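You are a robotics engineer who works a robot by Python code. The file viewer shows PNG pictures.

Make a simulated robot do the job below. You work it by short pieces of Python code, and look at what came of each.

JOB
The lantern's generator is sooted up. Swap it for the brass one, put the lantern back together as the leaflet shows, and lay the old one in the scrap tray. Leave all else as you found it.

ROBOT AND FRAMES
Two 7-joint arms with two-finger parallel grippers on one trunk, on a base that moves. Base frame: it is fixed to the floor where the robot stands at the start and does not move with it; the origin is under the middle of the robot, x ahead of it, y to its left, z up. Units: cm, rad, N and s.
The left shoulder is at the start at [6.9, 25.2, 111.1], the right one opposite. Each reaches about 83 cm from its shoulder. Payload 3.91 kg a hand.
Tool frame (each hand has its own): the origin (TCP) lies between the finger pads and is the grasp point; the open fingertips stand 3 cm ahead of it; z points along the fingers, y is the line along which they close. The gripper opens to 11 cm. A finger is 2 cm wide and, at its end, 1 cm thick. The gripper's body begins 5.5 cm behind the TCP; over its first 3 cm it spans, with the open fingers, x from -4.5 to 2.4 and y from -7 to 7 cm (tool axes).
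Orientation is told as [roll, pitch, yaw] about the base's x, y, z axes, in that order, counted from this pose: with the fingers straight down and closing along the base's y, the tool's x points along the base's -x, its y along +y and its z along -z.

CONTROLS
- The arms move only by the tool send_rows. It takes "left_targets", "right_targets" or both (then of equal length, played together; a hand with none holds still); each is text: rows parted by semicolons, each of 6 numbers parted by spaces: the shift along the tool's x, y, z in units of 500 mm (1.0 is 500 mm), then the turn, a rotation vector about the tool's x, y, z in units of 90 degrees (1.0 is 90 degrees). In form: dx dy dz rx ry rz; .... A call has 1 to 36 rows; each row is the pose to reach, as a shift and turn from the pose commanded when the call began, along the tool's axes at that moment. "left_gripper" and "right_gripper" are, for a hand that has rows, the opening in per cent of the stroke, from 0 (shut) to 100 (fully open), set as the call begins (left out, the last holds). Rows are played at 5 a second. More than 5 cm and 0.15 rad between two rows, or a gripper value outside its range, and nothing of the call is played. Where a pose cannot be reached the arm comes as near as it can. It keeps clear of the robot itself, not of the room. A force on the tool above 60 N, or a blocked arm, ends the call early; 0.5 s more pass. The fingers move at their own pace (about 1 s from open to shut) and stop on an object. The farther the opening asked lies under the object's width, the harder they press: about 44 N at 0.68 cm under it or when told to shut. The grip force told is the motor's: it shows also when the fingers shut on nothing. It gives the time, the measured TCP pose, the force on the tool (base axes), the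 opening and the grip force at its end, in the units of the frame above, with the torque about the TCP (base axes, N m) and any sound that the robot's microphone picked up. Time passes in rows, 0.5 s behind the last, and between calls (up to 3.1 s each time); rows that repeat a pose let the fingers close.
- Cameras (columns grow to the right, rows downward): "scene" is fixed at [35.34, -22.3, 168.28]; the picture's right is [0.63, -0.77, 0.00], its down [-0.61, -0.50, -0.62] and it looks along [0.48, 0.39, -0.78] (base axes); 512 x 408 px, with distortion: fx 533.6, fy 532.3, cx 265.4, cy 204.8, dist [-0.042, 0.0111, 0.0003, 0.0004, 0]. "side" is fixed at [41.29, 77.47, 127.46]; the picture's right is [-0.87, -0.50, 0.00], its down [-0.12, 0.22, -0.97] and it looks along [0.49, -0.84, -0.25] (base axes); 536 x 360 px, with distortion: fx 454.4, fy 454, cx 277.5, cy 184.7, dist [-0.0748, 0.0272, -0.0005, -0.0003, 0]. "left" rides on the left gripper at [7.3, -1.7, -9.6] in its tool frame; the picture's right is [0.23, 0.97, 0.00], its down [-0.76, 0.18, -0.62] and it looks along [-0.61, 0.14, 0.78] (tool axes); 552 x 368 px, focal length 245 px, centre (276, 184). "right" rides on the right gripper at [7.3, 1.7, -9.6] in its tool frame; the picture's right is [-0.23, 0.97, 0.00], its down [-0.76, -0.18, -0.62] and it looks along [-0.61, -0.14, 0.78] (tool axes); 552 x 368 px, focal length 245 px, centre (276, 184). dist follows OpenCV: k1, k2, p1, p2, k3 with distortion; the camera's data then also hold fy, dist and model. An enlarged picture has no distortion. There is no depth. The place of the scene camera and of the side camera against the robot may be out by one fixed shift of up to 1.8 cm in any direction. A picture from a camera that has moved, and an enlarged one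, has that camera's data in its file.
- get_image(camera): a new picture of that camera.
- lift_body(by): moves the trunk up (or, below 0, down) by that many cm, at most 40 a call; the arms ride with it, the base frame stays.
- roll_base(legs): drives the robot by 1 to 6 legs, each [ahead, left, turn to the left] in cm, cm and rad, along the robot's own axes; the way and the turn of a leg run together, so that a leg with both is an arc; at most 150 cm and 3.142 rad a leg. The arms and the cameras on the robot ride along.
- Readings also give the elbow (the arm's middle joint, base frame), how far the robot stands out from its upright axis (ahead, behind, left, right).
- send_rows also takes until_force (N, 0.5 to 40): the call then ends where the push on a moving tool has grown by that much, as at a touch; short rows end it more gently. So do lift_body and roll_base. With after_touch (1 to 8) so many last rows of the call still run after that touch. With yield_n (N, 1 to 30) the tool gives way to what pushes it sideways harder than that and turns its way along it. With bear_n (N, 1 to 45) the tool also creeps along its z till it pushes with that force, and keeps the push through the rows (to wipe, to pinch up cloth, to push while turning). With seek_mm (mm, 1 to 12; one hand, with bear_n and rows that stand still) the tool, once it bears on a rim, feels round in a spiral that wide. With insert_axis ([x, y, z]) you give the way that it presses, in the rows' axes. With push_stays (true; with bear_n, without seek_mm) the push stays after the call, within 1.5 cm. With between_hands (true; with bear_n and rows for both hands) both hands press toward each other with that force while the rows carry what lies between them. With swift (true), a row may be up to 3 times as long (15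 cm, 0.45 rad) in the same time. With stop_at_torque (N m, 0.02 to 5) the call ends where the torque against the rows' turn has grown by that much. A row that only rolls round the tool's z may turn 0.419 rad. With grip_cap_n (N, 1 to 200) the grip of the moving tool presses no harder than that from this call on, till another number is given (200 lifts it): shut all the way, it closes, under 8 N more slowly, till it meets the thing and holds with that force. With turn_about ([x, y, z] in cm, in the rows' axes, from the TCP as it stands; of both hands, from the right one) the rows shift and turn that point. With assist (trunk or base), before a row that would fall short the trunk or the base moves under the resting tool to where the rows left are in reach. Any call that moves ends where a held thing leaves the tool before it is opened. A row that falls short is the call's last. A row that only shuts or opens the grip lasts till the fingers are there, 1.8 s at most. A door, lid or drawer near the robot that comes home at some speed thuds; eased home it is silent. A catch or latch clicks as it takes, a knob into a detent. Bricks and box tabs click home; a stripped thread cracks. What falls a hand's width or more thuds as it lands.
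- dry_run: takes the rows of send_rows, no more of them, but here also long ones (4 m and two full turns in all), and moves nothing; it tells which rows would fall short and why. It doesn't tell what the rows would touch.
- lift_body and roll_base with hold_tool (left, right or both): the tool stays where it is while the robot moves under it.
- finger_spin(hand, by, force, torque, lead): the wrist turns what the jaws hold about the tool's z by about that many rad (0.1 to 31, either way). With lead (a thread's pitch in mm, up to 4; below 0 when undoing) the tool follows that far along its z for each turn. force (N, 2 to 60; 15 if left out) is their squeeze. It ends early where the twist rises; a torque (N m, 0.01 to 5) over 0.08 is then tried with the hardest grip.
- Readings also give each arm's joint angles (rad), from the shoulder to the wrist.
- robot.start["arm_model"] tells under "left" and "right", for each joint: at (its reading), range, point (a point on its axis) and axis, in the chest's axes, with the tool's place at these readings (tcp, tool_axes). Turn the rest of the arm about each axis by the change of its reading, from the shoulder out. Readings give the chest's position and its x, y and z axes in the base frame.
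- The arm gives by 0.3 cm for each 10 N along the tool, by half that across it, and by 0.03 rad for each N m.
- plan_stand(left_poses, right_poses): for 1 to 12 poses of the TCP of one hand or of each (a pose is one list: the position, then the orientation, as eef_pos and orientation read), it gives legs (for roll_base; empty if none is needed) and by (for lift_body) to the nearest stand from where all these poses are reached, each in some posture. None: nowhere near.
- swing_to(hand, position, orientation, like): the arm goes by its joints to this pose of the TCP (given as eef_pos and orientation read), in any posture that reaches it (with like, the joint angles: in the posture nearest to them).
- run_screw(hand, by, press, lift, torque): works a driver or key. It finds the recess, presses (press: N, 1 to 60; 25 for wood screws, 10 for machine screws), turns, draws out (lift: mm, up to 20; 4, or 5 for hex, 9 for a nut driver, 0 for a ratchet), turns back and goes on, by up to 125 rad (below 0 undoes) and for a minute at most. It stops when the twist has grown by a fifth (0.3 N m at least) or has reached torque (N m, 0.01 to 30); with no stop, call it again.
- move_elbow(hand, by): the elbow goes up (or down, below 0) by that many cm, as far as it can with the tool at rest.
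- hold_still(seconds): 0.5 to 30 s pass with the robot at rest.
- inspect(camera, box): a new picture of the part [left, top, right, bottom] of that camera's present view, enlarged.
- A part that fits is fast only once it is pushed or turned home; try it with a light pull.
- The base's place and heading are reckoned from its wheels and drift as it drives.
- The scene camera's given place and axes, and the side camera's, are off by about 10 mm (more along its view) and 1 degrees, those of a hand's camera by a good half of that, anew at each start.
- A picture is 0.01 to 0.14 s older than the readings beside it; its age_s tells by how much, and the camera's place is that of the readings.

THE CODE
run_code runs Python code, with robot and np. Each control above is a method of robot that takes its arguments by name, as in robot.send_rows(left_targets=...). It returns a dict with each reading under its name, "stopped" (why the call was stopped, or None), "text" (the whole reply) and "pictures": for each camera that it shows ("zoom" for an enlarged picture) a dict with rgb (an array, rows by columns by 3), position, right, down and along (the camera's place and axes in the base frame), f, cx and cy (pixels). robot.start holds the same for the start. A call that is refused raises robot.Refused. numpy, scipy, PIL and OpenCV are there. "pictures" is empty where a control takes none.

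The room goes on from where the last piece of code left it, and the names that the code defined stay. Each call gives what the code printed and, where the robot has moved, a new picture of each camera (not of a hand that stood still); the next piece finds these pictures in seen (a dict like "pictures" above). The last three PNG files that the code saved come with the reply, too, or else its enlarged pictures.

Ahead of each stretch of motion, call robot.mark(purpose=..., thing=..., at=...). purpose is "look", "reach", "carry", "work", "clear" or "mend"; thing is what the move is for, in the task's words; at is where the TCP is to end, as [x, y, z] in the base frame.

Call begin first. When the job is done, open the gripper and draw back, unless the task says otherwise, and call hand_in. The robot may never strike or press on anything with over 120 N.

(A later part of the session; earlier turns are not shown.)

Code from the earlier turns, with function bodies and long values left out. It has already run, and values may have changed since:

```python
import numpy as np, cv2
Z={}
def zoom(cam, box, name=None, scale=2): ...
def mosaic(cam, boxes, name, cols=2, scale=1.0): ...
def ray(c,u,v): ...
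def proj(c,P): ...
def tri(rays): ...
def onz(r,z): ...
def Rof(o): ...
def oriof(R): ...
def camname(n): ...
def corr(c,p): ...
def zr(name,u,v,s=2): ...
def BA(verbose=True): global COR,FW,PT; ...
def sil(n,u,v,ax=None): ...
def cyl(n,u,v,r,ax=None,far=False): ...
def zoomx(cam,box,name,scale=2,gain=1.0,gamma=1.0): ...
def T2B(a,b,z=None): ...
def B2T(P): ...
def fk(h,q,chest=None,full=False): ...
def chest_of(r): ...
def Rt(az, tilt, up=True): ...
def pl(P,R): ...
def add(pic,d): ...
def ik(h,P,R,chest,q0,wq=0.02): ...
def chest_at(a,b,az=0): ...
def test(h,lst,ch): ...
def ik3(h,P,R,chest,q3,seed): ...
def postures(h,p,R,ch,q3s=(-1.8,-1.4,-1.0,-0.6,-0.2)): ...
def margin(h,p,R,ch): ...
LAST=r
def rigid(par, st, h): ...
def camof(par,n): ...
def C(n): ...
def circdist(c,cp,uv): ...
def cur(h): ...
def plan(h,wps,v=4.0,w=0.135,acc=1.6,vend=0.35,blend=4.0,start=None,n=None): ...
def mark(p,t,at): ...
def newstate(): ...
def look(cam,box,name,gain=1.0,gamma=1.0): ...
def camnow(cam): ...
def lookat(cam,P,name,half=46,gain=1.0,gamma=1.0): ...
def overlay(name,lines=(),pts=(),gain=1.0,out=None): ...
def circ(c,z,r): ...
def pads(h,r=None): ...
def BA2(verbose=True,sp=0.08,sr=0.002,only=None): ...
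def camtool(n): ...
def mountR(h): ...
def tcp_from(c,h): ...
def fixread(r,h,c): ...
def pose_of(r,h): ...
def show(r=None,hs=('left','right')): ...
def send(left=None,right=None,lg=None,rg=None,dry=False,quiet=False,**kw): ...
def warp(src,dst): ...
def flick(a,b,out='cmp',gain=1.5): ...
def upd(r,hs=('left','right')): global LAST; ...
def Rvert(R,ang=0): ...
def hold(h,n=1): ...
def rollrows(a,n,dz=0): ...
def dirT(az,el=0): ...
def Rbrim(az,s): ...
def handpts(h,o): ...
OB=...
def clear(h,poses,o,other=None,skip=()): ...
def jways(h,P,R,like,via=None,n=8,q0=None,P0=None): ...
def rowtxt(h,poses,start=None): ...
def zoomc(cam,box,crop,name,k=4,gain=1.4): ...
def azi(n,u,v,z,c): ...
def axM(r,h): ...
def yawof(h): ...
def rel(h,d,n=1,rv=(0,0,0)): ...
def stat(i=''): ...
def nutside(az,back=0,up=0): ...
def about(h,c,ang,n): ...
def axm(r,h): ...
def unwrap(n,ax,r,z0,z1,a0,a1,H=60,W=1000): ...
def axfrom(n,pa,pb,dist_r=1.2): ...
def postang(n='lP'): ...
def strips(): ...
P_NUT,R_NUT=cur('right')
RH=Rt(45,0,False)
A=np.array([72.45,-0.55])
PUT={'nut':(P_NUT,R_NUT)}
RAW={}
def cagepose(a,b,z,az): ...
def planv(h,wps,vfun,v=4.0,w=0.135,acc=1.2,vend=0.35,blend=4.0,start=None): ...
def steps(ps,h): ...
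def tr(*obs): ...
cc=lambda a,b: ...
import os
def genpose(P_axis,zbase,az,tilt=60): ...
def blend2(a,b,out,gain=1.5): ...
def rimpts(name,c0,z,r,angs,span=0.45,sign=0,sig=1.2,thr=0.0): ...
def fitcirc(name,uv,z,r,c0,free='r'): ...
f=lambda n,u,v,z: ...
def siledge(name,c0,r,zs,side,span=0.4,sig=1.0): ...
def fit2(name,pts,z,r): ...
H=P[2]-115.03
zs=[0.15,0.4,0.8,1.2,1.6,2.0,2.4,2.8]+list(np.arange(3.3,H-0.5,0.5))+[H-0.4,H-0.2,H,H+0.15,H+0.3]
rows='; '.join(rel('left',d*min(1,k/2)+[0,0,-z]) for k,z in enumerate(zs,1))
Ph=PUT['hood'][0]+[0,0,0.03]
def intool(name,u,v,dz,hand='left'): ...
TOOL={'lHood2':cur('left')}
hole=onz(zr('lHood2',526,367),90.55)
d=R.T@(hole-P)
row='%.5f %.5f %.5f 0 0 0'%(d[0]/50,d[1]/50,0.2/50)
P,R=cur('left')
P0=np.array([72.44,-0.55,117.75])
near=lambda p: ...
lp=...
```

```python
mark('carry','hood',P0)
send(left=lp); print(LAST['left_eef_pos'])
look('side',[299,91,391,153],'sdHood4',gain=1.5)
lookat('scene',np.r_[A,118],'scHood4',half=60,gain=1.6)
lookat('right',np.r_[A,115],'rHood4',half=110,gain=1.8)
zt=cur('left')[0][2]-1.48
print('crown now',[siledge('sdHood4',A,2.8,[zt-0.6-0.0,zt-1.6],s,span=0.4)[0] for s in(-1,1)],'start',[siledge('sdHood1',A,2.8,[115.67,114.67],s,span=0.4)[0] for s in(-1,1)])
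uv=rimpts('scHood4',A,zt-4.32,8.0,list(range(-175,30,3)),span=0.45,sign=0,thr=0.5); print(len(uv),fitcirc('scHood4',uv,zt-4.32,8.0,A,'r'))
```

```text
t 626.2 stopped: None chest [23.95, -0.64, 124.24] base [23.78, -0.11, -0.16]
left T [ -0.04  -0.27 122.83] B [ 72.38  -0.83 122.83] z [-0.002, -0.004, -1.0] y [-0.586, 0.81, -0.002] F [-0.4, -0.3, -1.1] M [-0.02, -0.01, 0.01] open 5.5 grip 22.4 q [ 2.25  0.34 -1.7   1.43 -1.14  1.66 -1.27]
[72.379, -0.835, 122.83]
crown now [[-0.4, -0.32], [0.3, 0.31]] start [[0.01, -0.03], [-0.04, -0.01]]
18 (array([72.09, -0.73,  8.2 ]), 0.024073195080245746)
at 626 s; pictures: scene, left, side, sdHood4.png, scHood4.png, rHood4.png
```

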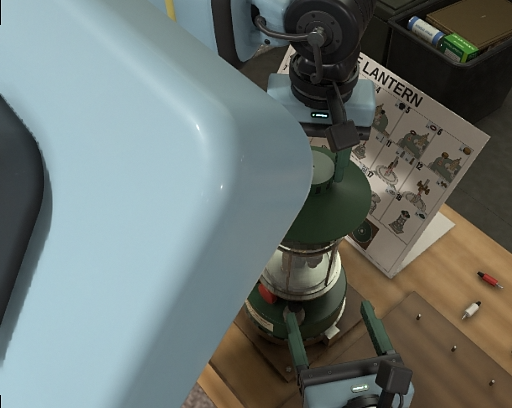

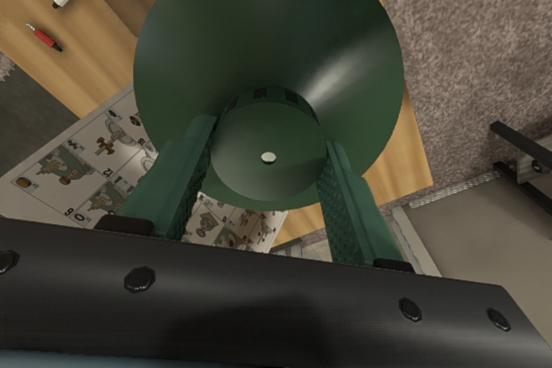

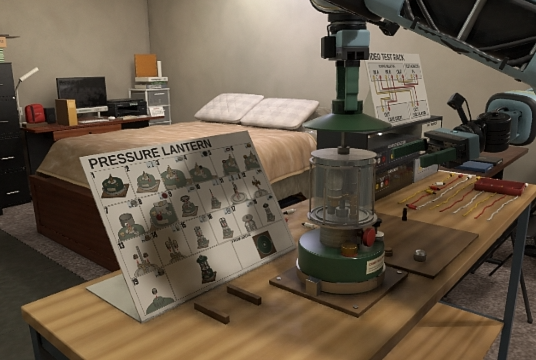

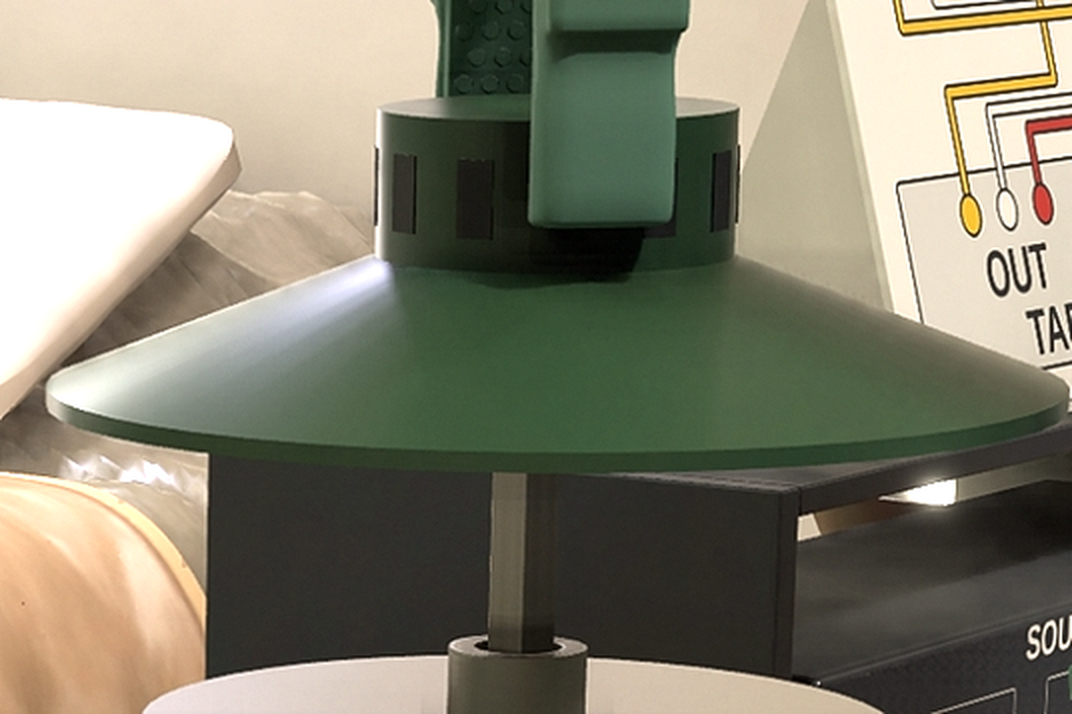

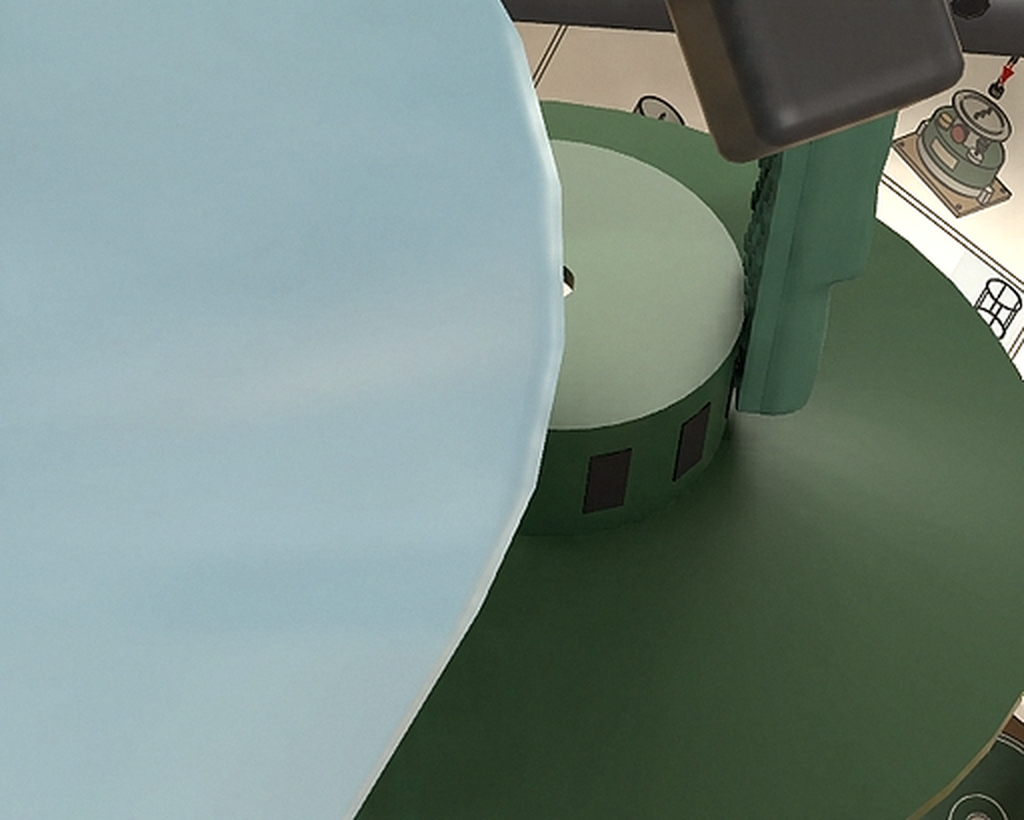

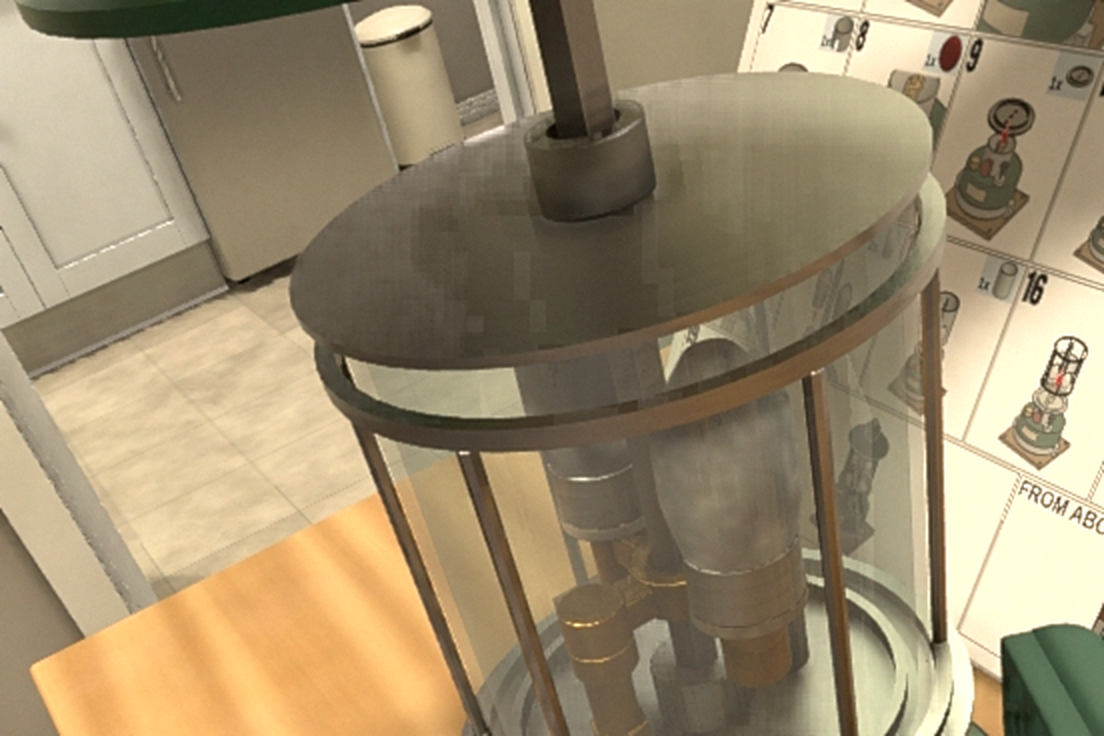

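```python
zt=(sil('sdHood4',377,107,A)[1]+sil('sdHood4',739,111,A)[1])/2; z0=(sil('sdHood1',350,428,A)[1]+sil('sdHood1',706,433,A)[1])/2
print(zt,z0,sil('sdHood4',377,107,A),sil('sdHood4',739,111,A),sil('sdHood1',350,428,A),sil('sdHood1',706,433,A))
uv=rimpts('scHood4',A,zt,2.8,list(range(-140,50,4)),span=0.55,sign=-1,thr=0.5); x,e=fitcirc('scHood4',uv,zt,2.8,A,'r'); print(len(uv),x,e)
overlay('scHood4',[circ(x[:2],zt,x[2]),circ(x[:2],zt,0.36)],gain=1.6,out='o1')
print([k for k in Z if k.startswith('sc')])
```

```text
121.32924020858673 116.3053612146509 [ -2.53 121.34] [  3.06 121.32] [ -2.83 116.3 ] [  2.76 116.31]
45 [72.3  -0.91  2.78] 0.005952511715820119
['sc1', 'sc2', 'scB', 'scF', 'scR', 'scL', 'scG', 'scF2', 'scF3', 'scH', 'sc_now', 'scNut', 'sceneAll', 'scCage1', 'scCage2', 'scCageDn', 'scBur0', 'scBur1', 'scBur2', 'scBur3', 'scGen0', 'scGen1', 'scGen2', 'scStep11', 'scStub', 'scBr6', 'scBur6', 'scBur7', 'scCage5', 'scCage6', 'scCage7', 'scSh4', 'scHood4']
at 626 s; pictures: o1.png
```

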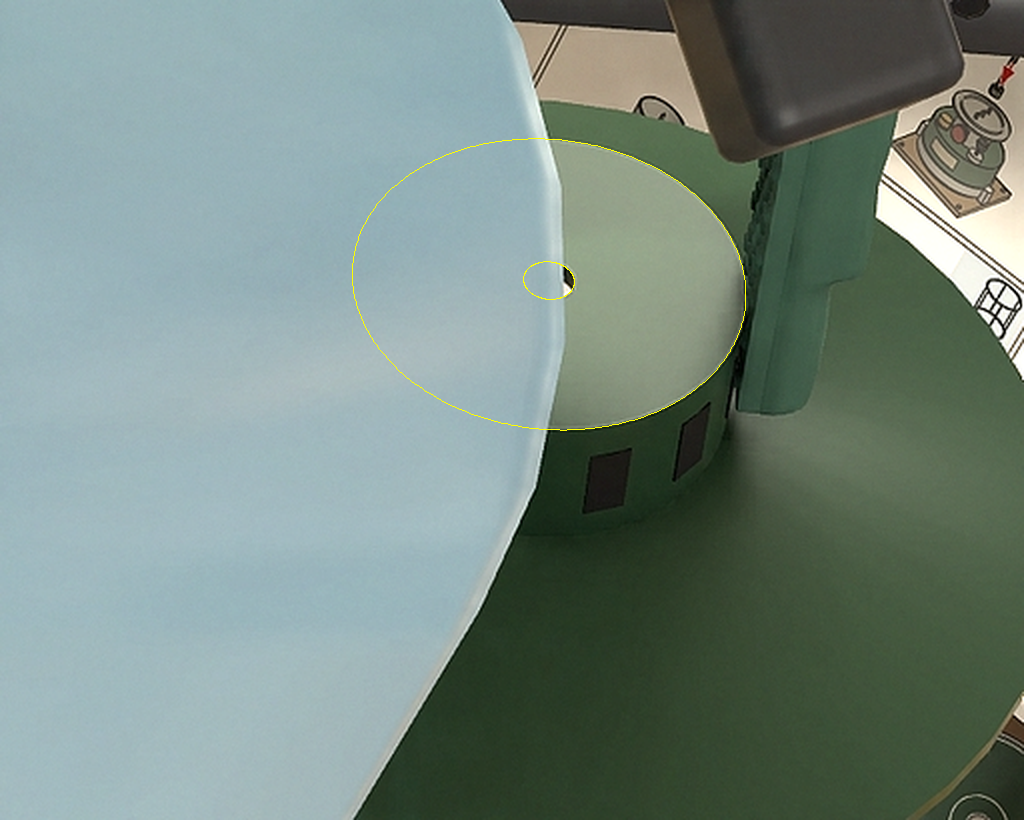

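```python
for n,zs in [('scBr6',[102.5,104,106,108,113,114]),('scCage7',[106,108,110,112,114,115]),('scCage2',[106,108,110,112,114,115])]:
    l=siledge(n,A,0.55,zs,-1,span=0.3); r_=siledge(n,A,0.55,zs,1,span=0.3)
    print(n,l,r_,[None if a is None or b is None else round((b-a)/2,2) for a,b in zip(l[0],r_[0])])
overlay('scCage7',[[np.r_[A,101],np.r_[A,117]]],gain=1.3,out='o1')
```

```text
scBr6 ([0.04, 0.03, 0.04, 0.02, 0.01, 0.0], array([-0.54,  0.84])) ([0.05, 0.05, 0.06, 0.06, 0.08, 0.08], array([ 0.52, -0.85])) [0.01, 0.01, 0.01, 0.02, 0.04, 0.04]
scCage7 ([0.02, 0.02, -0.2, None, None, None], array([-0.54,  0.84])) ([0.28, 0.07, 0.07, None, None, None], array([ 0.52, -0.85])) [0.13, 0.03, 0.14, None, None, None]
scCage2 ([0.02, 0.02, -0.2, None, None, None], array([-0.54,  0.84])) ([0.25, 0.07, 0.07, None, None, None], array([ 0.52, -0.85])) [0.12, 0.03, 0.14, None, None, None]
at 626 s; pictures: o1.png
```

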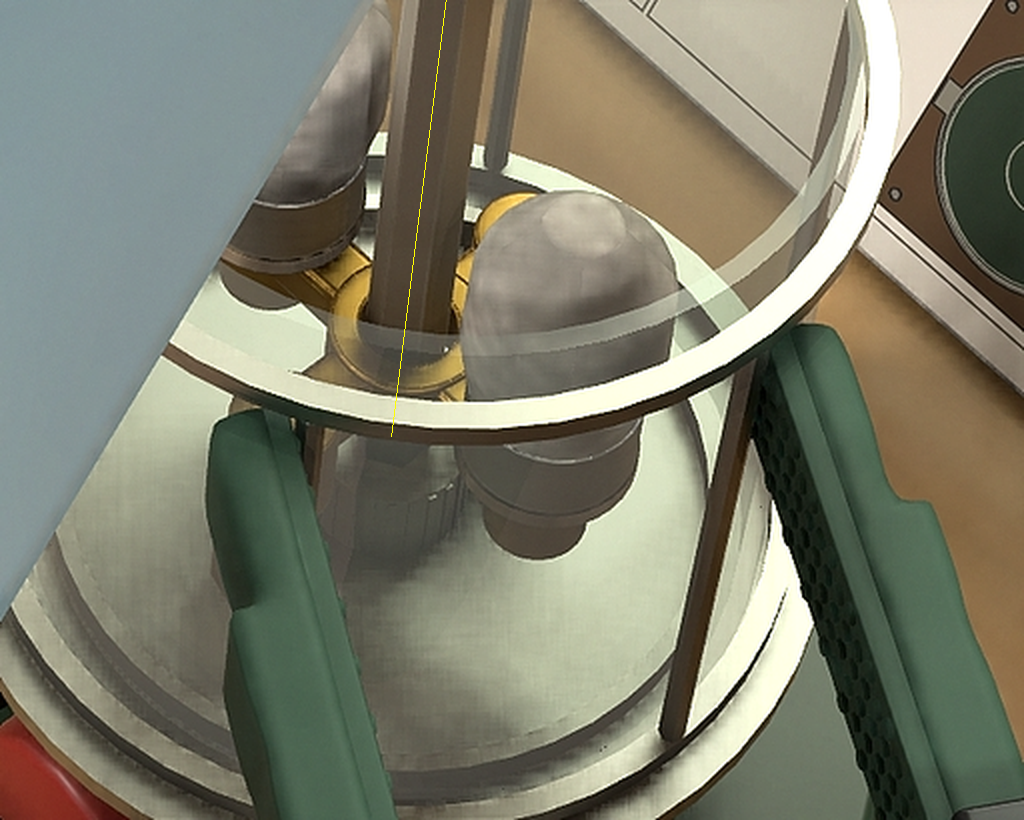

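```python
d=np.array([0.20,0.32,0])
zs=[0.2,0.55,1.0,1.5,2.0,2.5,2.9,3.15,3.3]
rows='; '.join(rel('left',d*min(1,k/2)+[0,0,-z]) for k,z in enumerate(zs,1))
upd(robot.send_rows(left_targets=rows,until_force=2.5)); show(hs=['left']); print(LAST['left_eef_pos'])
def hoodoff(tag):
    look('side',[299,91,391,153],'sd'+tag,gain=1.5)
    lookat('scene',np.r_[A,116],'sc'+tag,half=60,gain=1.6)
    zt=cur('left')[0][2]-1.5
    l=siledge('sd'+tag,A,2.8,[zt-0.3,zt-2.0],-1,span=0.35)[0]; r_=siledge('sd'+tag,A,2.8,[zt-0.3,zt-2.0],1,span=0.35)[0]
    l0=siledge('sdHood1',A,2.8,[115.97,114.27],-1,span=0.35)[0]; r0=siledge('sdHood1',A,2.8,[115.97,114.27],1,span=0.35)[0]
    uv=rimpts('sc'+tag,A,zt,2.8,list(range(-140,50,4)),span=0.4,sign=-1,thr=0.5); x,e=fitcirc('sc'+tag,uv,zt,2.8,A,'r')
    s1=(np.mean(r_)-np.mean(l))/2-(np.mean(r0)-np.mean(l0))/2; s2=(x[:2]-A)@[0.52,-0.85]+(x[2]-2.78)*0.7-0.05
    print(l,r_,l0,r0,x,e,'side %.3f scene %.3f'%(s1,s2),'offset',np.linalg.solve([[-0.93,-0.38],[0.52,-0.85]],[s1,s2]))
hoodoff('Hood5')
look('left',[240,139,300,179],'lHood5',gain=1.6)
```

```text
t 628.3 stopped: None chest [23.77, -0.56, 124.57] base [23.78, -0.11, -0.16]
left T [  0.14   0.21 119.31] B [ 72.63  -0.39 119.31] z [-0.002, -0.001, -1.0] y [-0.586, 0.81, 0.0] F [0.4, 0.4, -1.2] M [0.01, -0.06, 0.01] open 5.5 grip 21.8 q [ 2.2   0.36 -1.73  1.48 -1.18  1.6  -1.26]
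[72.63, -0.388, 119.311]
[-0.07, -0.09] [-0.07, -0.05] [0.02, 0.0] [-0.04, 0.0] [72.65 -0.51  2.79] 0.0047482196696269074 side 0.025 scene 0.025 offset [-0.01 -0.04]
at 628 s; pictures: scene, left, side, sdHood5.png, scHood5.png, lHood5.png
```

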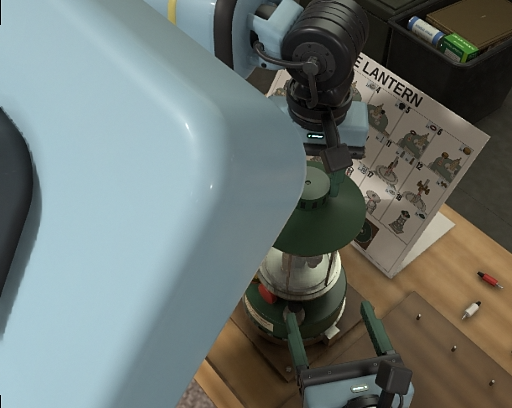

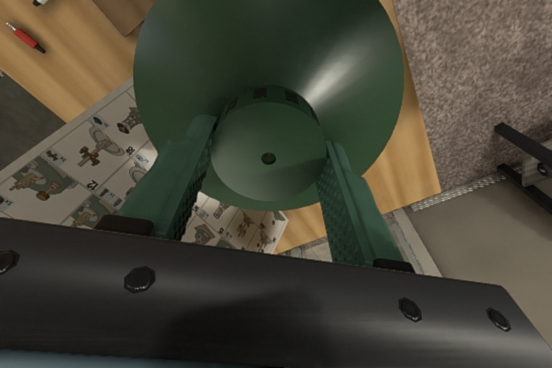

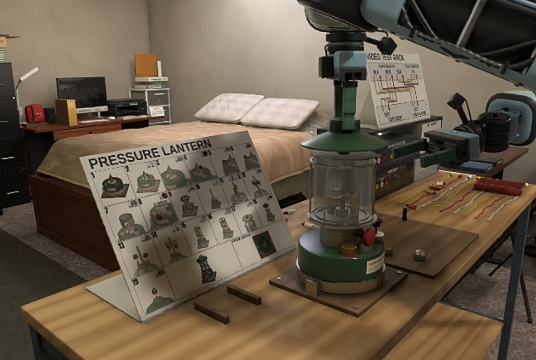

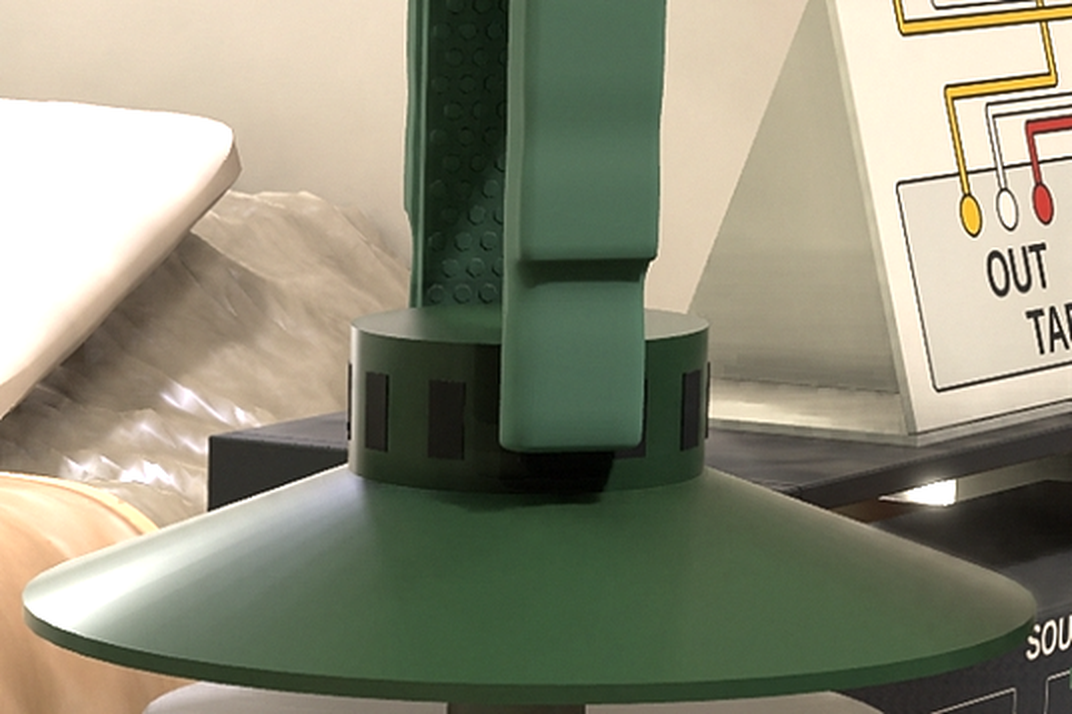

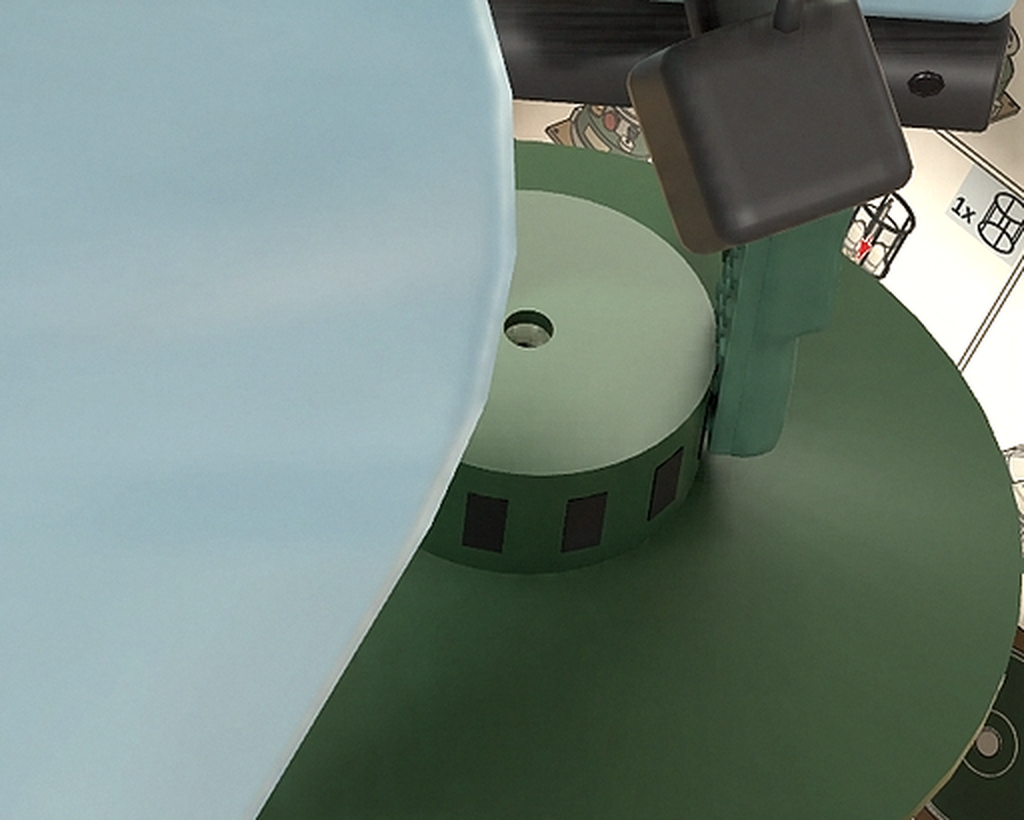

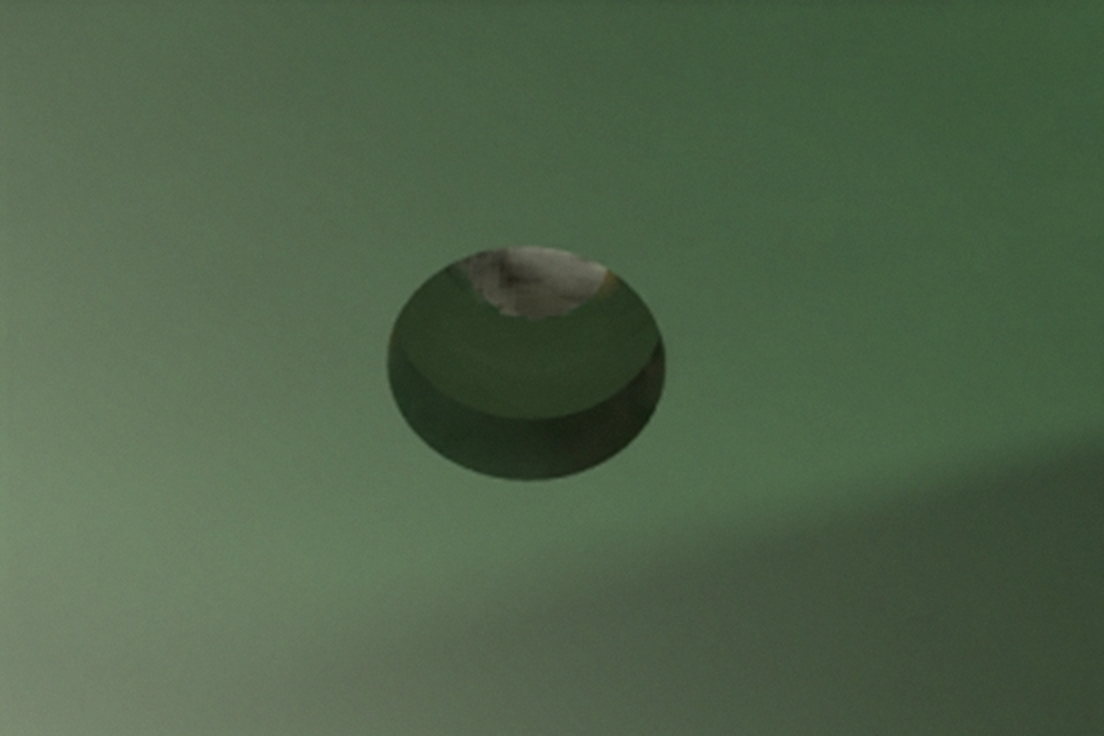

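```python
zs=[0.15,0.3,0.45,0.65,0.9,1.15,1.4,1.55,1.7,1.85,2.0]
rows='; '.join(rel('left',[0,0.01,-z]) for z in zs)
upd(robot.send_rows(left_targets=rows,until_force=3.0)); show(hs=['left']); print(LAST['left_eef_pos'])
look('left',[176,95,356,215],'lHood6',gain=1.4)
look('side',[299,91,391,153],'sdHood6',gain=1.3); blend2('sdHood1','sdHood6','c1',1.5)
```

```text
t 631.1 stopped: stopped in row 11 (left hand): the force on the tool changed by as much as was asked; the commanded pose now lies on the row's line, as far along as the tool got chest [23.76, -0.56, 124.57] base [23.78, -0.1, -0.16]
left T [  0.05   0.36 117.71] B [ 72.57  -0.22 117.71] z [-0.002, -0.001, -1.0] y [-0.585, 0.811, 0.0] F [-0.3, 1.5, 0.4] M [0.01, -0.03, 0.04] open 5.5 grip 21.8 q [ 2.17  0.37 -1.74  1.51 -1.21  1.57 -1.25]
["stopped in row 11 (left hand): the force on the tool changed by as much as was asked; the commanded pose now lies on the row's line, as far along as the tool got"]
[72.568, -0.22, 117.714]
at 631 s; pictures: scene, left, side, lHood6.png, sdHood6.png, c1.png
```

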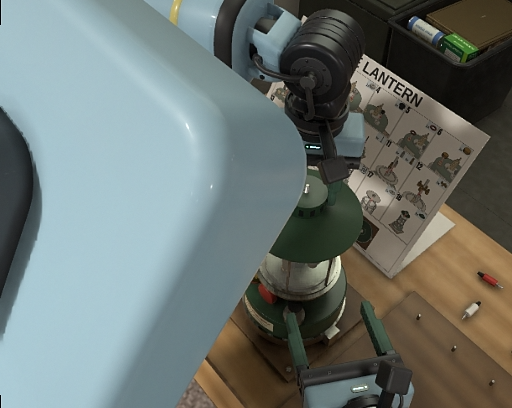

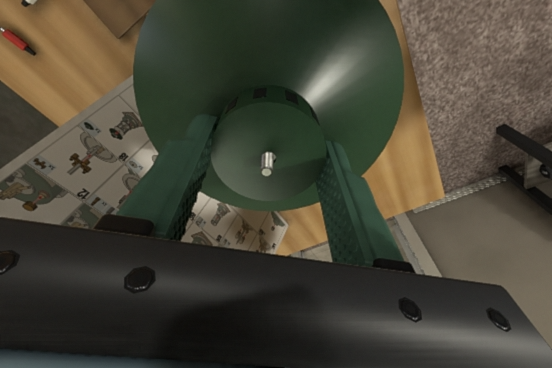

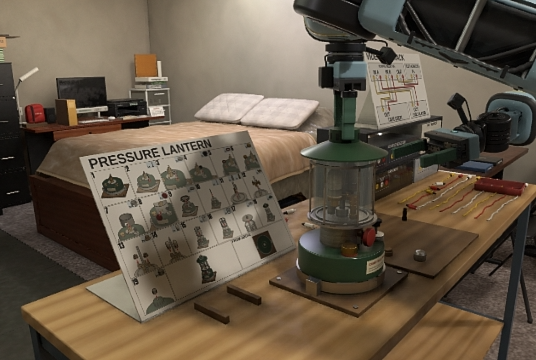

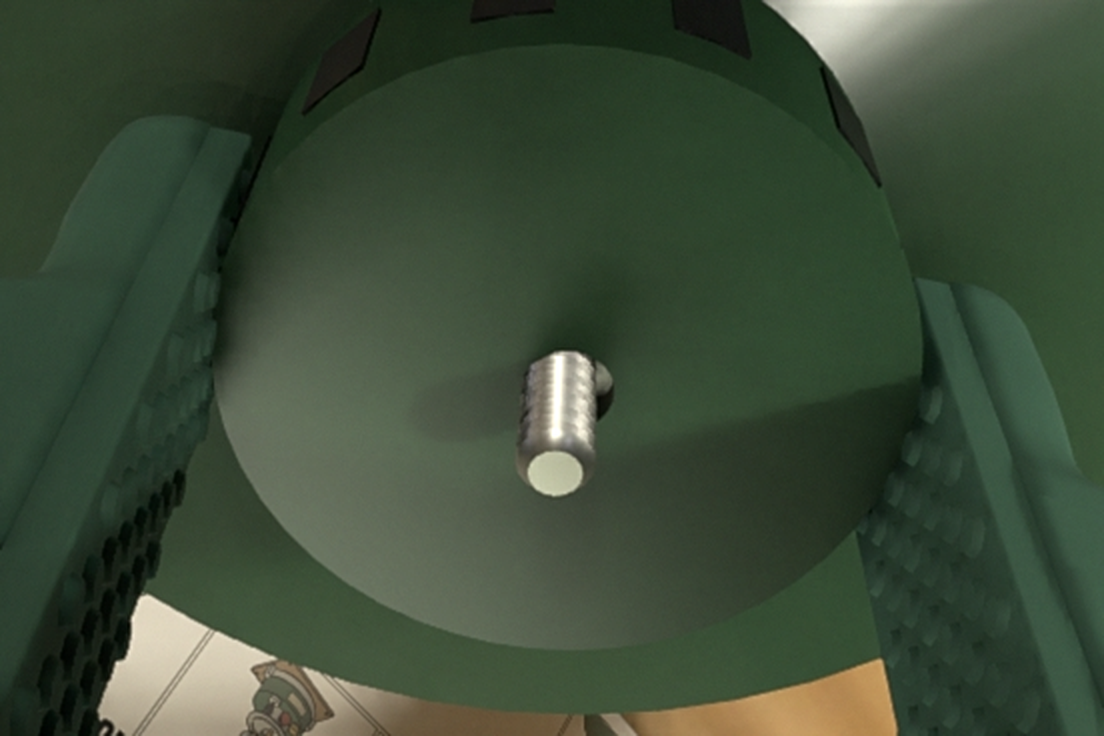

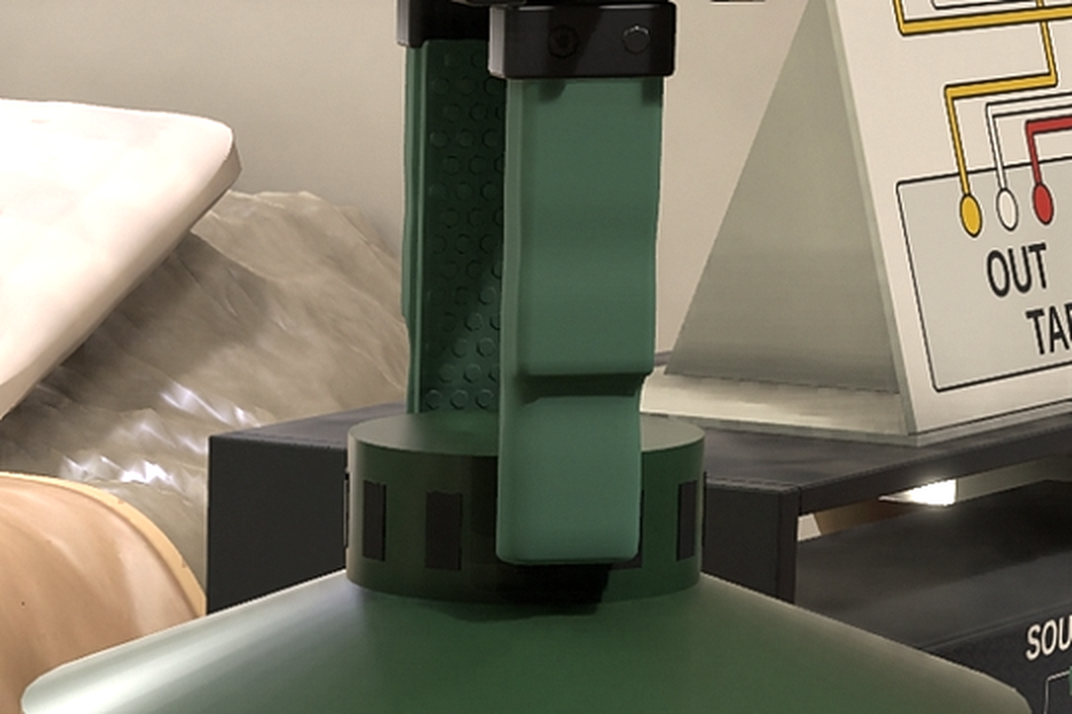

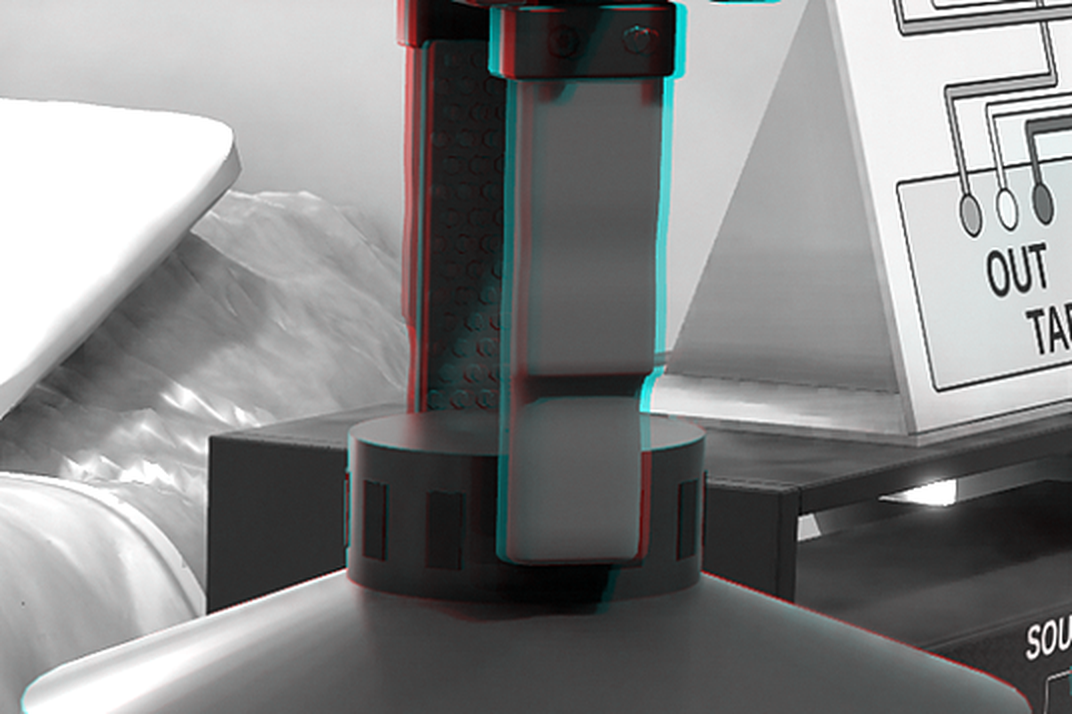

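```python
upd(robot.send_rows(left_targets='0 %.5f 0 0 0 0'%(-0.09/50))); show(hs=['left'])
OB.update(hood=(0,0,8,111.6,113.0),crown=(0,0,2.8,113,116.3))
P,R=cur('left'); PLP=T2B(-9,25,124.5)
lp=hold('left',3)+plan('left',[(P+[0,0,6.5],RH),(PLP,RH)],v=3.8,acc=1.2,blend=3)
clear('left',lp,7.7,[cur('right')])
mark('clear','hood',PLP)
send(left=lp,lg=70)
look('side',[299,91,391,153],'sdHood7',gain=1.3); blend2('sdHood0','sdHood7','c1',1.5)
RN=Rt(0,0,False); PN=P_NUT+[0,0,-0.12]
w=jways('right',PN+[0,0,6],RN,[1.56,.52,-1.74,1.9,-1.86,1.37,-1.73],via=[T2B(-9.5,-19,104)],n=8)
rp=plan('right',w+[(PN,RN)],v=4.2,w=0.125,blend=[3]*7+[2.5],acc=1.1,vend=0.3)
steps(rp,'right'); clear('right',rp,3.85,[cur('left')]); clear('right',rp[:6],8.2)
r=send(right=rp,dry=True)
```

```text
t 631.5 stopped: None chest [23.75, -0.55, 124.57] base [23.78, -0.1, -0.16]
left T [  0.14   0.17 117.72] B [ 72.62  -0.43 117.72] z [-0.003, -0.001, -1.0] y [-0.585, 0.811, 0.001] F [-1.3, 0.1, 0.0] M [-0.01, -0.01, 0.0] open 5.5 grip 21.7 q [ 2.17  0.36 -1.74  1.5  -1.21  1.57 -1.25]
{'post': (3.3, 0), 'mantleL': (5.4, 2), 'mantleR': (5.4, 2), 'globe': (3.3, 0), 'cage': (4.2, 0), 'shield': (3.0, 0), 'boss': (3.4, 2), 'hood': (1.7, 0), 'crown': (1.1, 0)}
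t 635.4 stopped: None chest [23.71, -0.61, 124.6] base [23.78, -0.1, -0.16]
left T [ -8.96  24.93 124.51] B [ 67.6   25.47 124.51] z [0.007, -0.001, -1.0] y [-0.584, 0.812, -0.005] F [0.1, 0.1, -0.2] M [-0.01, 0.0, 0.02] open 7.69 grip 0.1 q [ 2.34  1.07 -1.67  1.89 -1.19  1.85 -1.5 ]
q1 [ 1.63  0.54 -1.68  1.95 -1.76  1.44 -1.71] err 0.00 0.000
26 rows [0.2, 0.3, 0.5, 0.7, 0.8, 0.8, 0.8, 0.8, 0.8, 0.8, 0.8, 0.8, 0.8, 0.8, 0.8, 0.8, 0.8, 0.8, 0.8, 0.9, 0.8, 1.1, 1.9, 1.9, 1.2, 0.6]
{'plate': (5.3, 24), 'tank': (3.3, 25), 'pump': (4.8, 25), 'nutb': (0.9, 25), 'peg': (4.8, 25), 'cage': (5.8, 25), 'hood': (5.4, 20), 'table': (0.3, 25)}
{}
dry 26 every row is in reach
at 635 s; pictures: scene, left, side, sdHood7.png, c1.png
```

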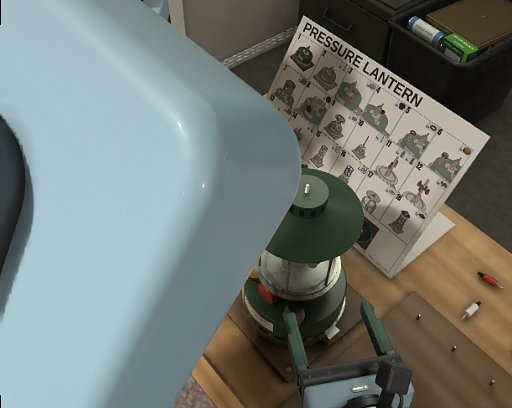

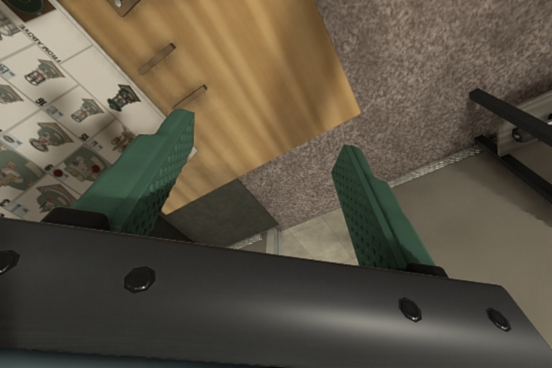

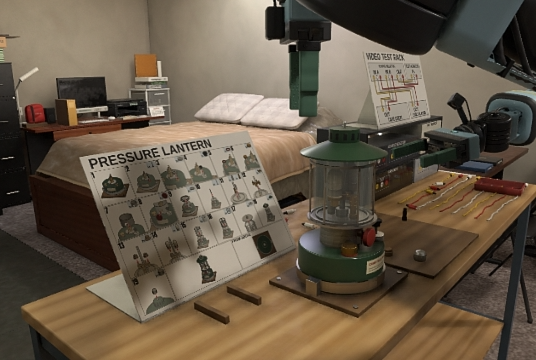

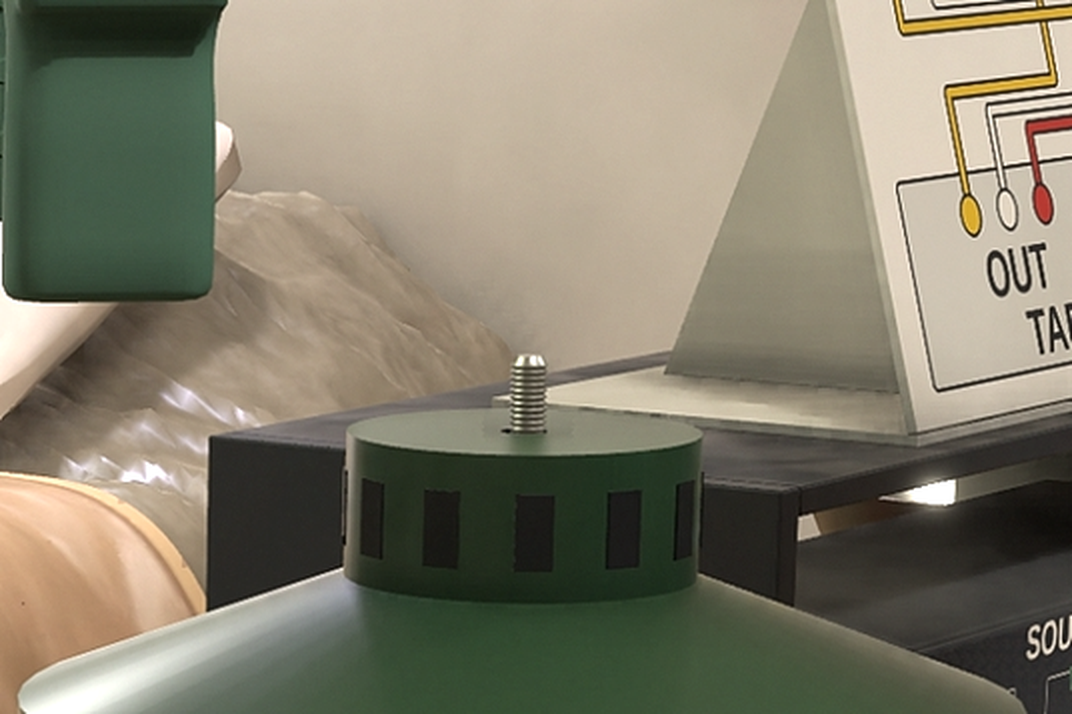

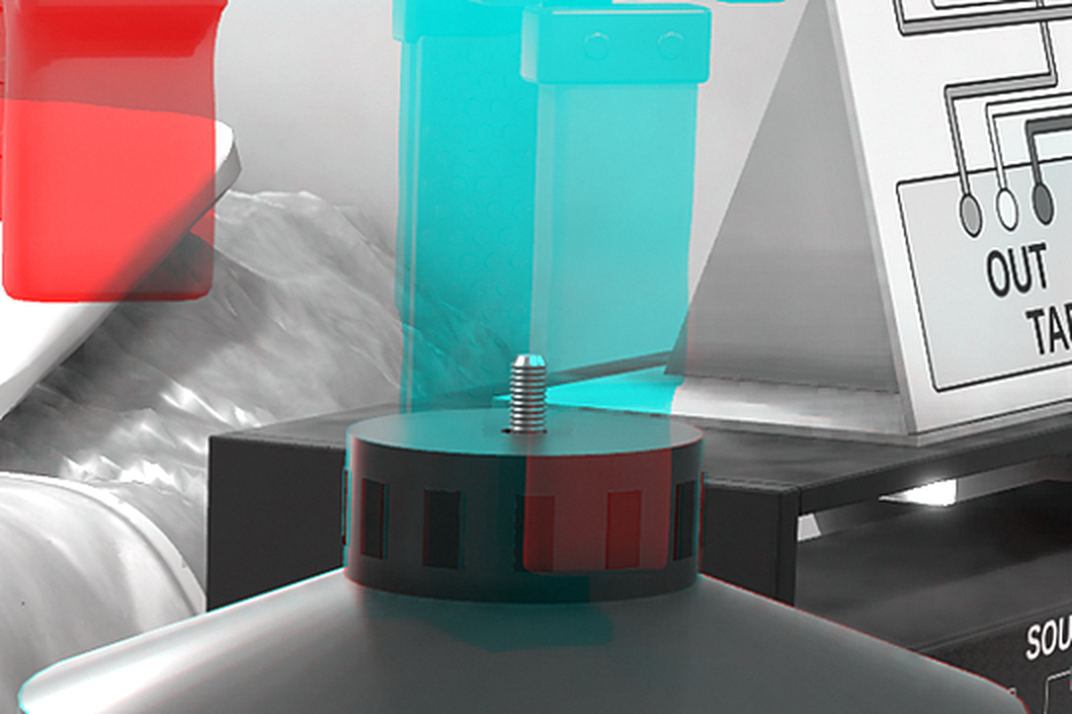

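```python
PN=P_NUT+[0,0,-0.18]
w=jways('right',PN+[0,0,6],RN,[1.56,.52,-1.74,1.9,-1.86,1.37,-1.73],via=[T2B(-9.5,-19,104)],n=8)
rp=plan('right',w+[(PN,RN)],v=4.2,w=0.13,blend=[3]*7+[2.5],acc=1.1,vend=0.3)
mark('reach','top nut',PN)
send(right=rp,rg=35); print(LAST['right_eef_pos'],P_NUT)
look('right',[176,60,376,240],'rNut2',gain=1.5); blend2('rNutDown','rNut2','c1',2.0)
look('side',[398,232,443,272],'sdNut2',gain=1.6)
print(LAST["right joints allow a turn about the tool's z of"])
```

```text
q1 [ 1.63  0.54 -1.69  1.95 -1.76  1.44 -1.71] err 0.00 0.000
t 640.9 stopped: None chest [23.92, -0.72, 124.52] base [23.78, -0.11, -0.16]
right T [ -9.32 -17.86  89.76] B [ 60.41 -16.71  89.76] z [0.0, 0.001, -1.0] y [0.159, 0.987, 0.001] F [-1.3, -0.1, -0.4] M [0.0, 0.0, -0.01] open 3.91 grip 0.0 q [ 1.72  0.47 -1.96  1.88 -1.77  1.19 -1.68]
[60.411, -16.709, 89.759] [ 60.45 -16.75  90.16]
[5.061, -1.222]
at 641 s; pictures: scene, right, side, rNut2.png, c1.png, sdNut2.png
```

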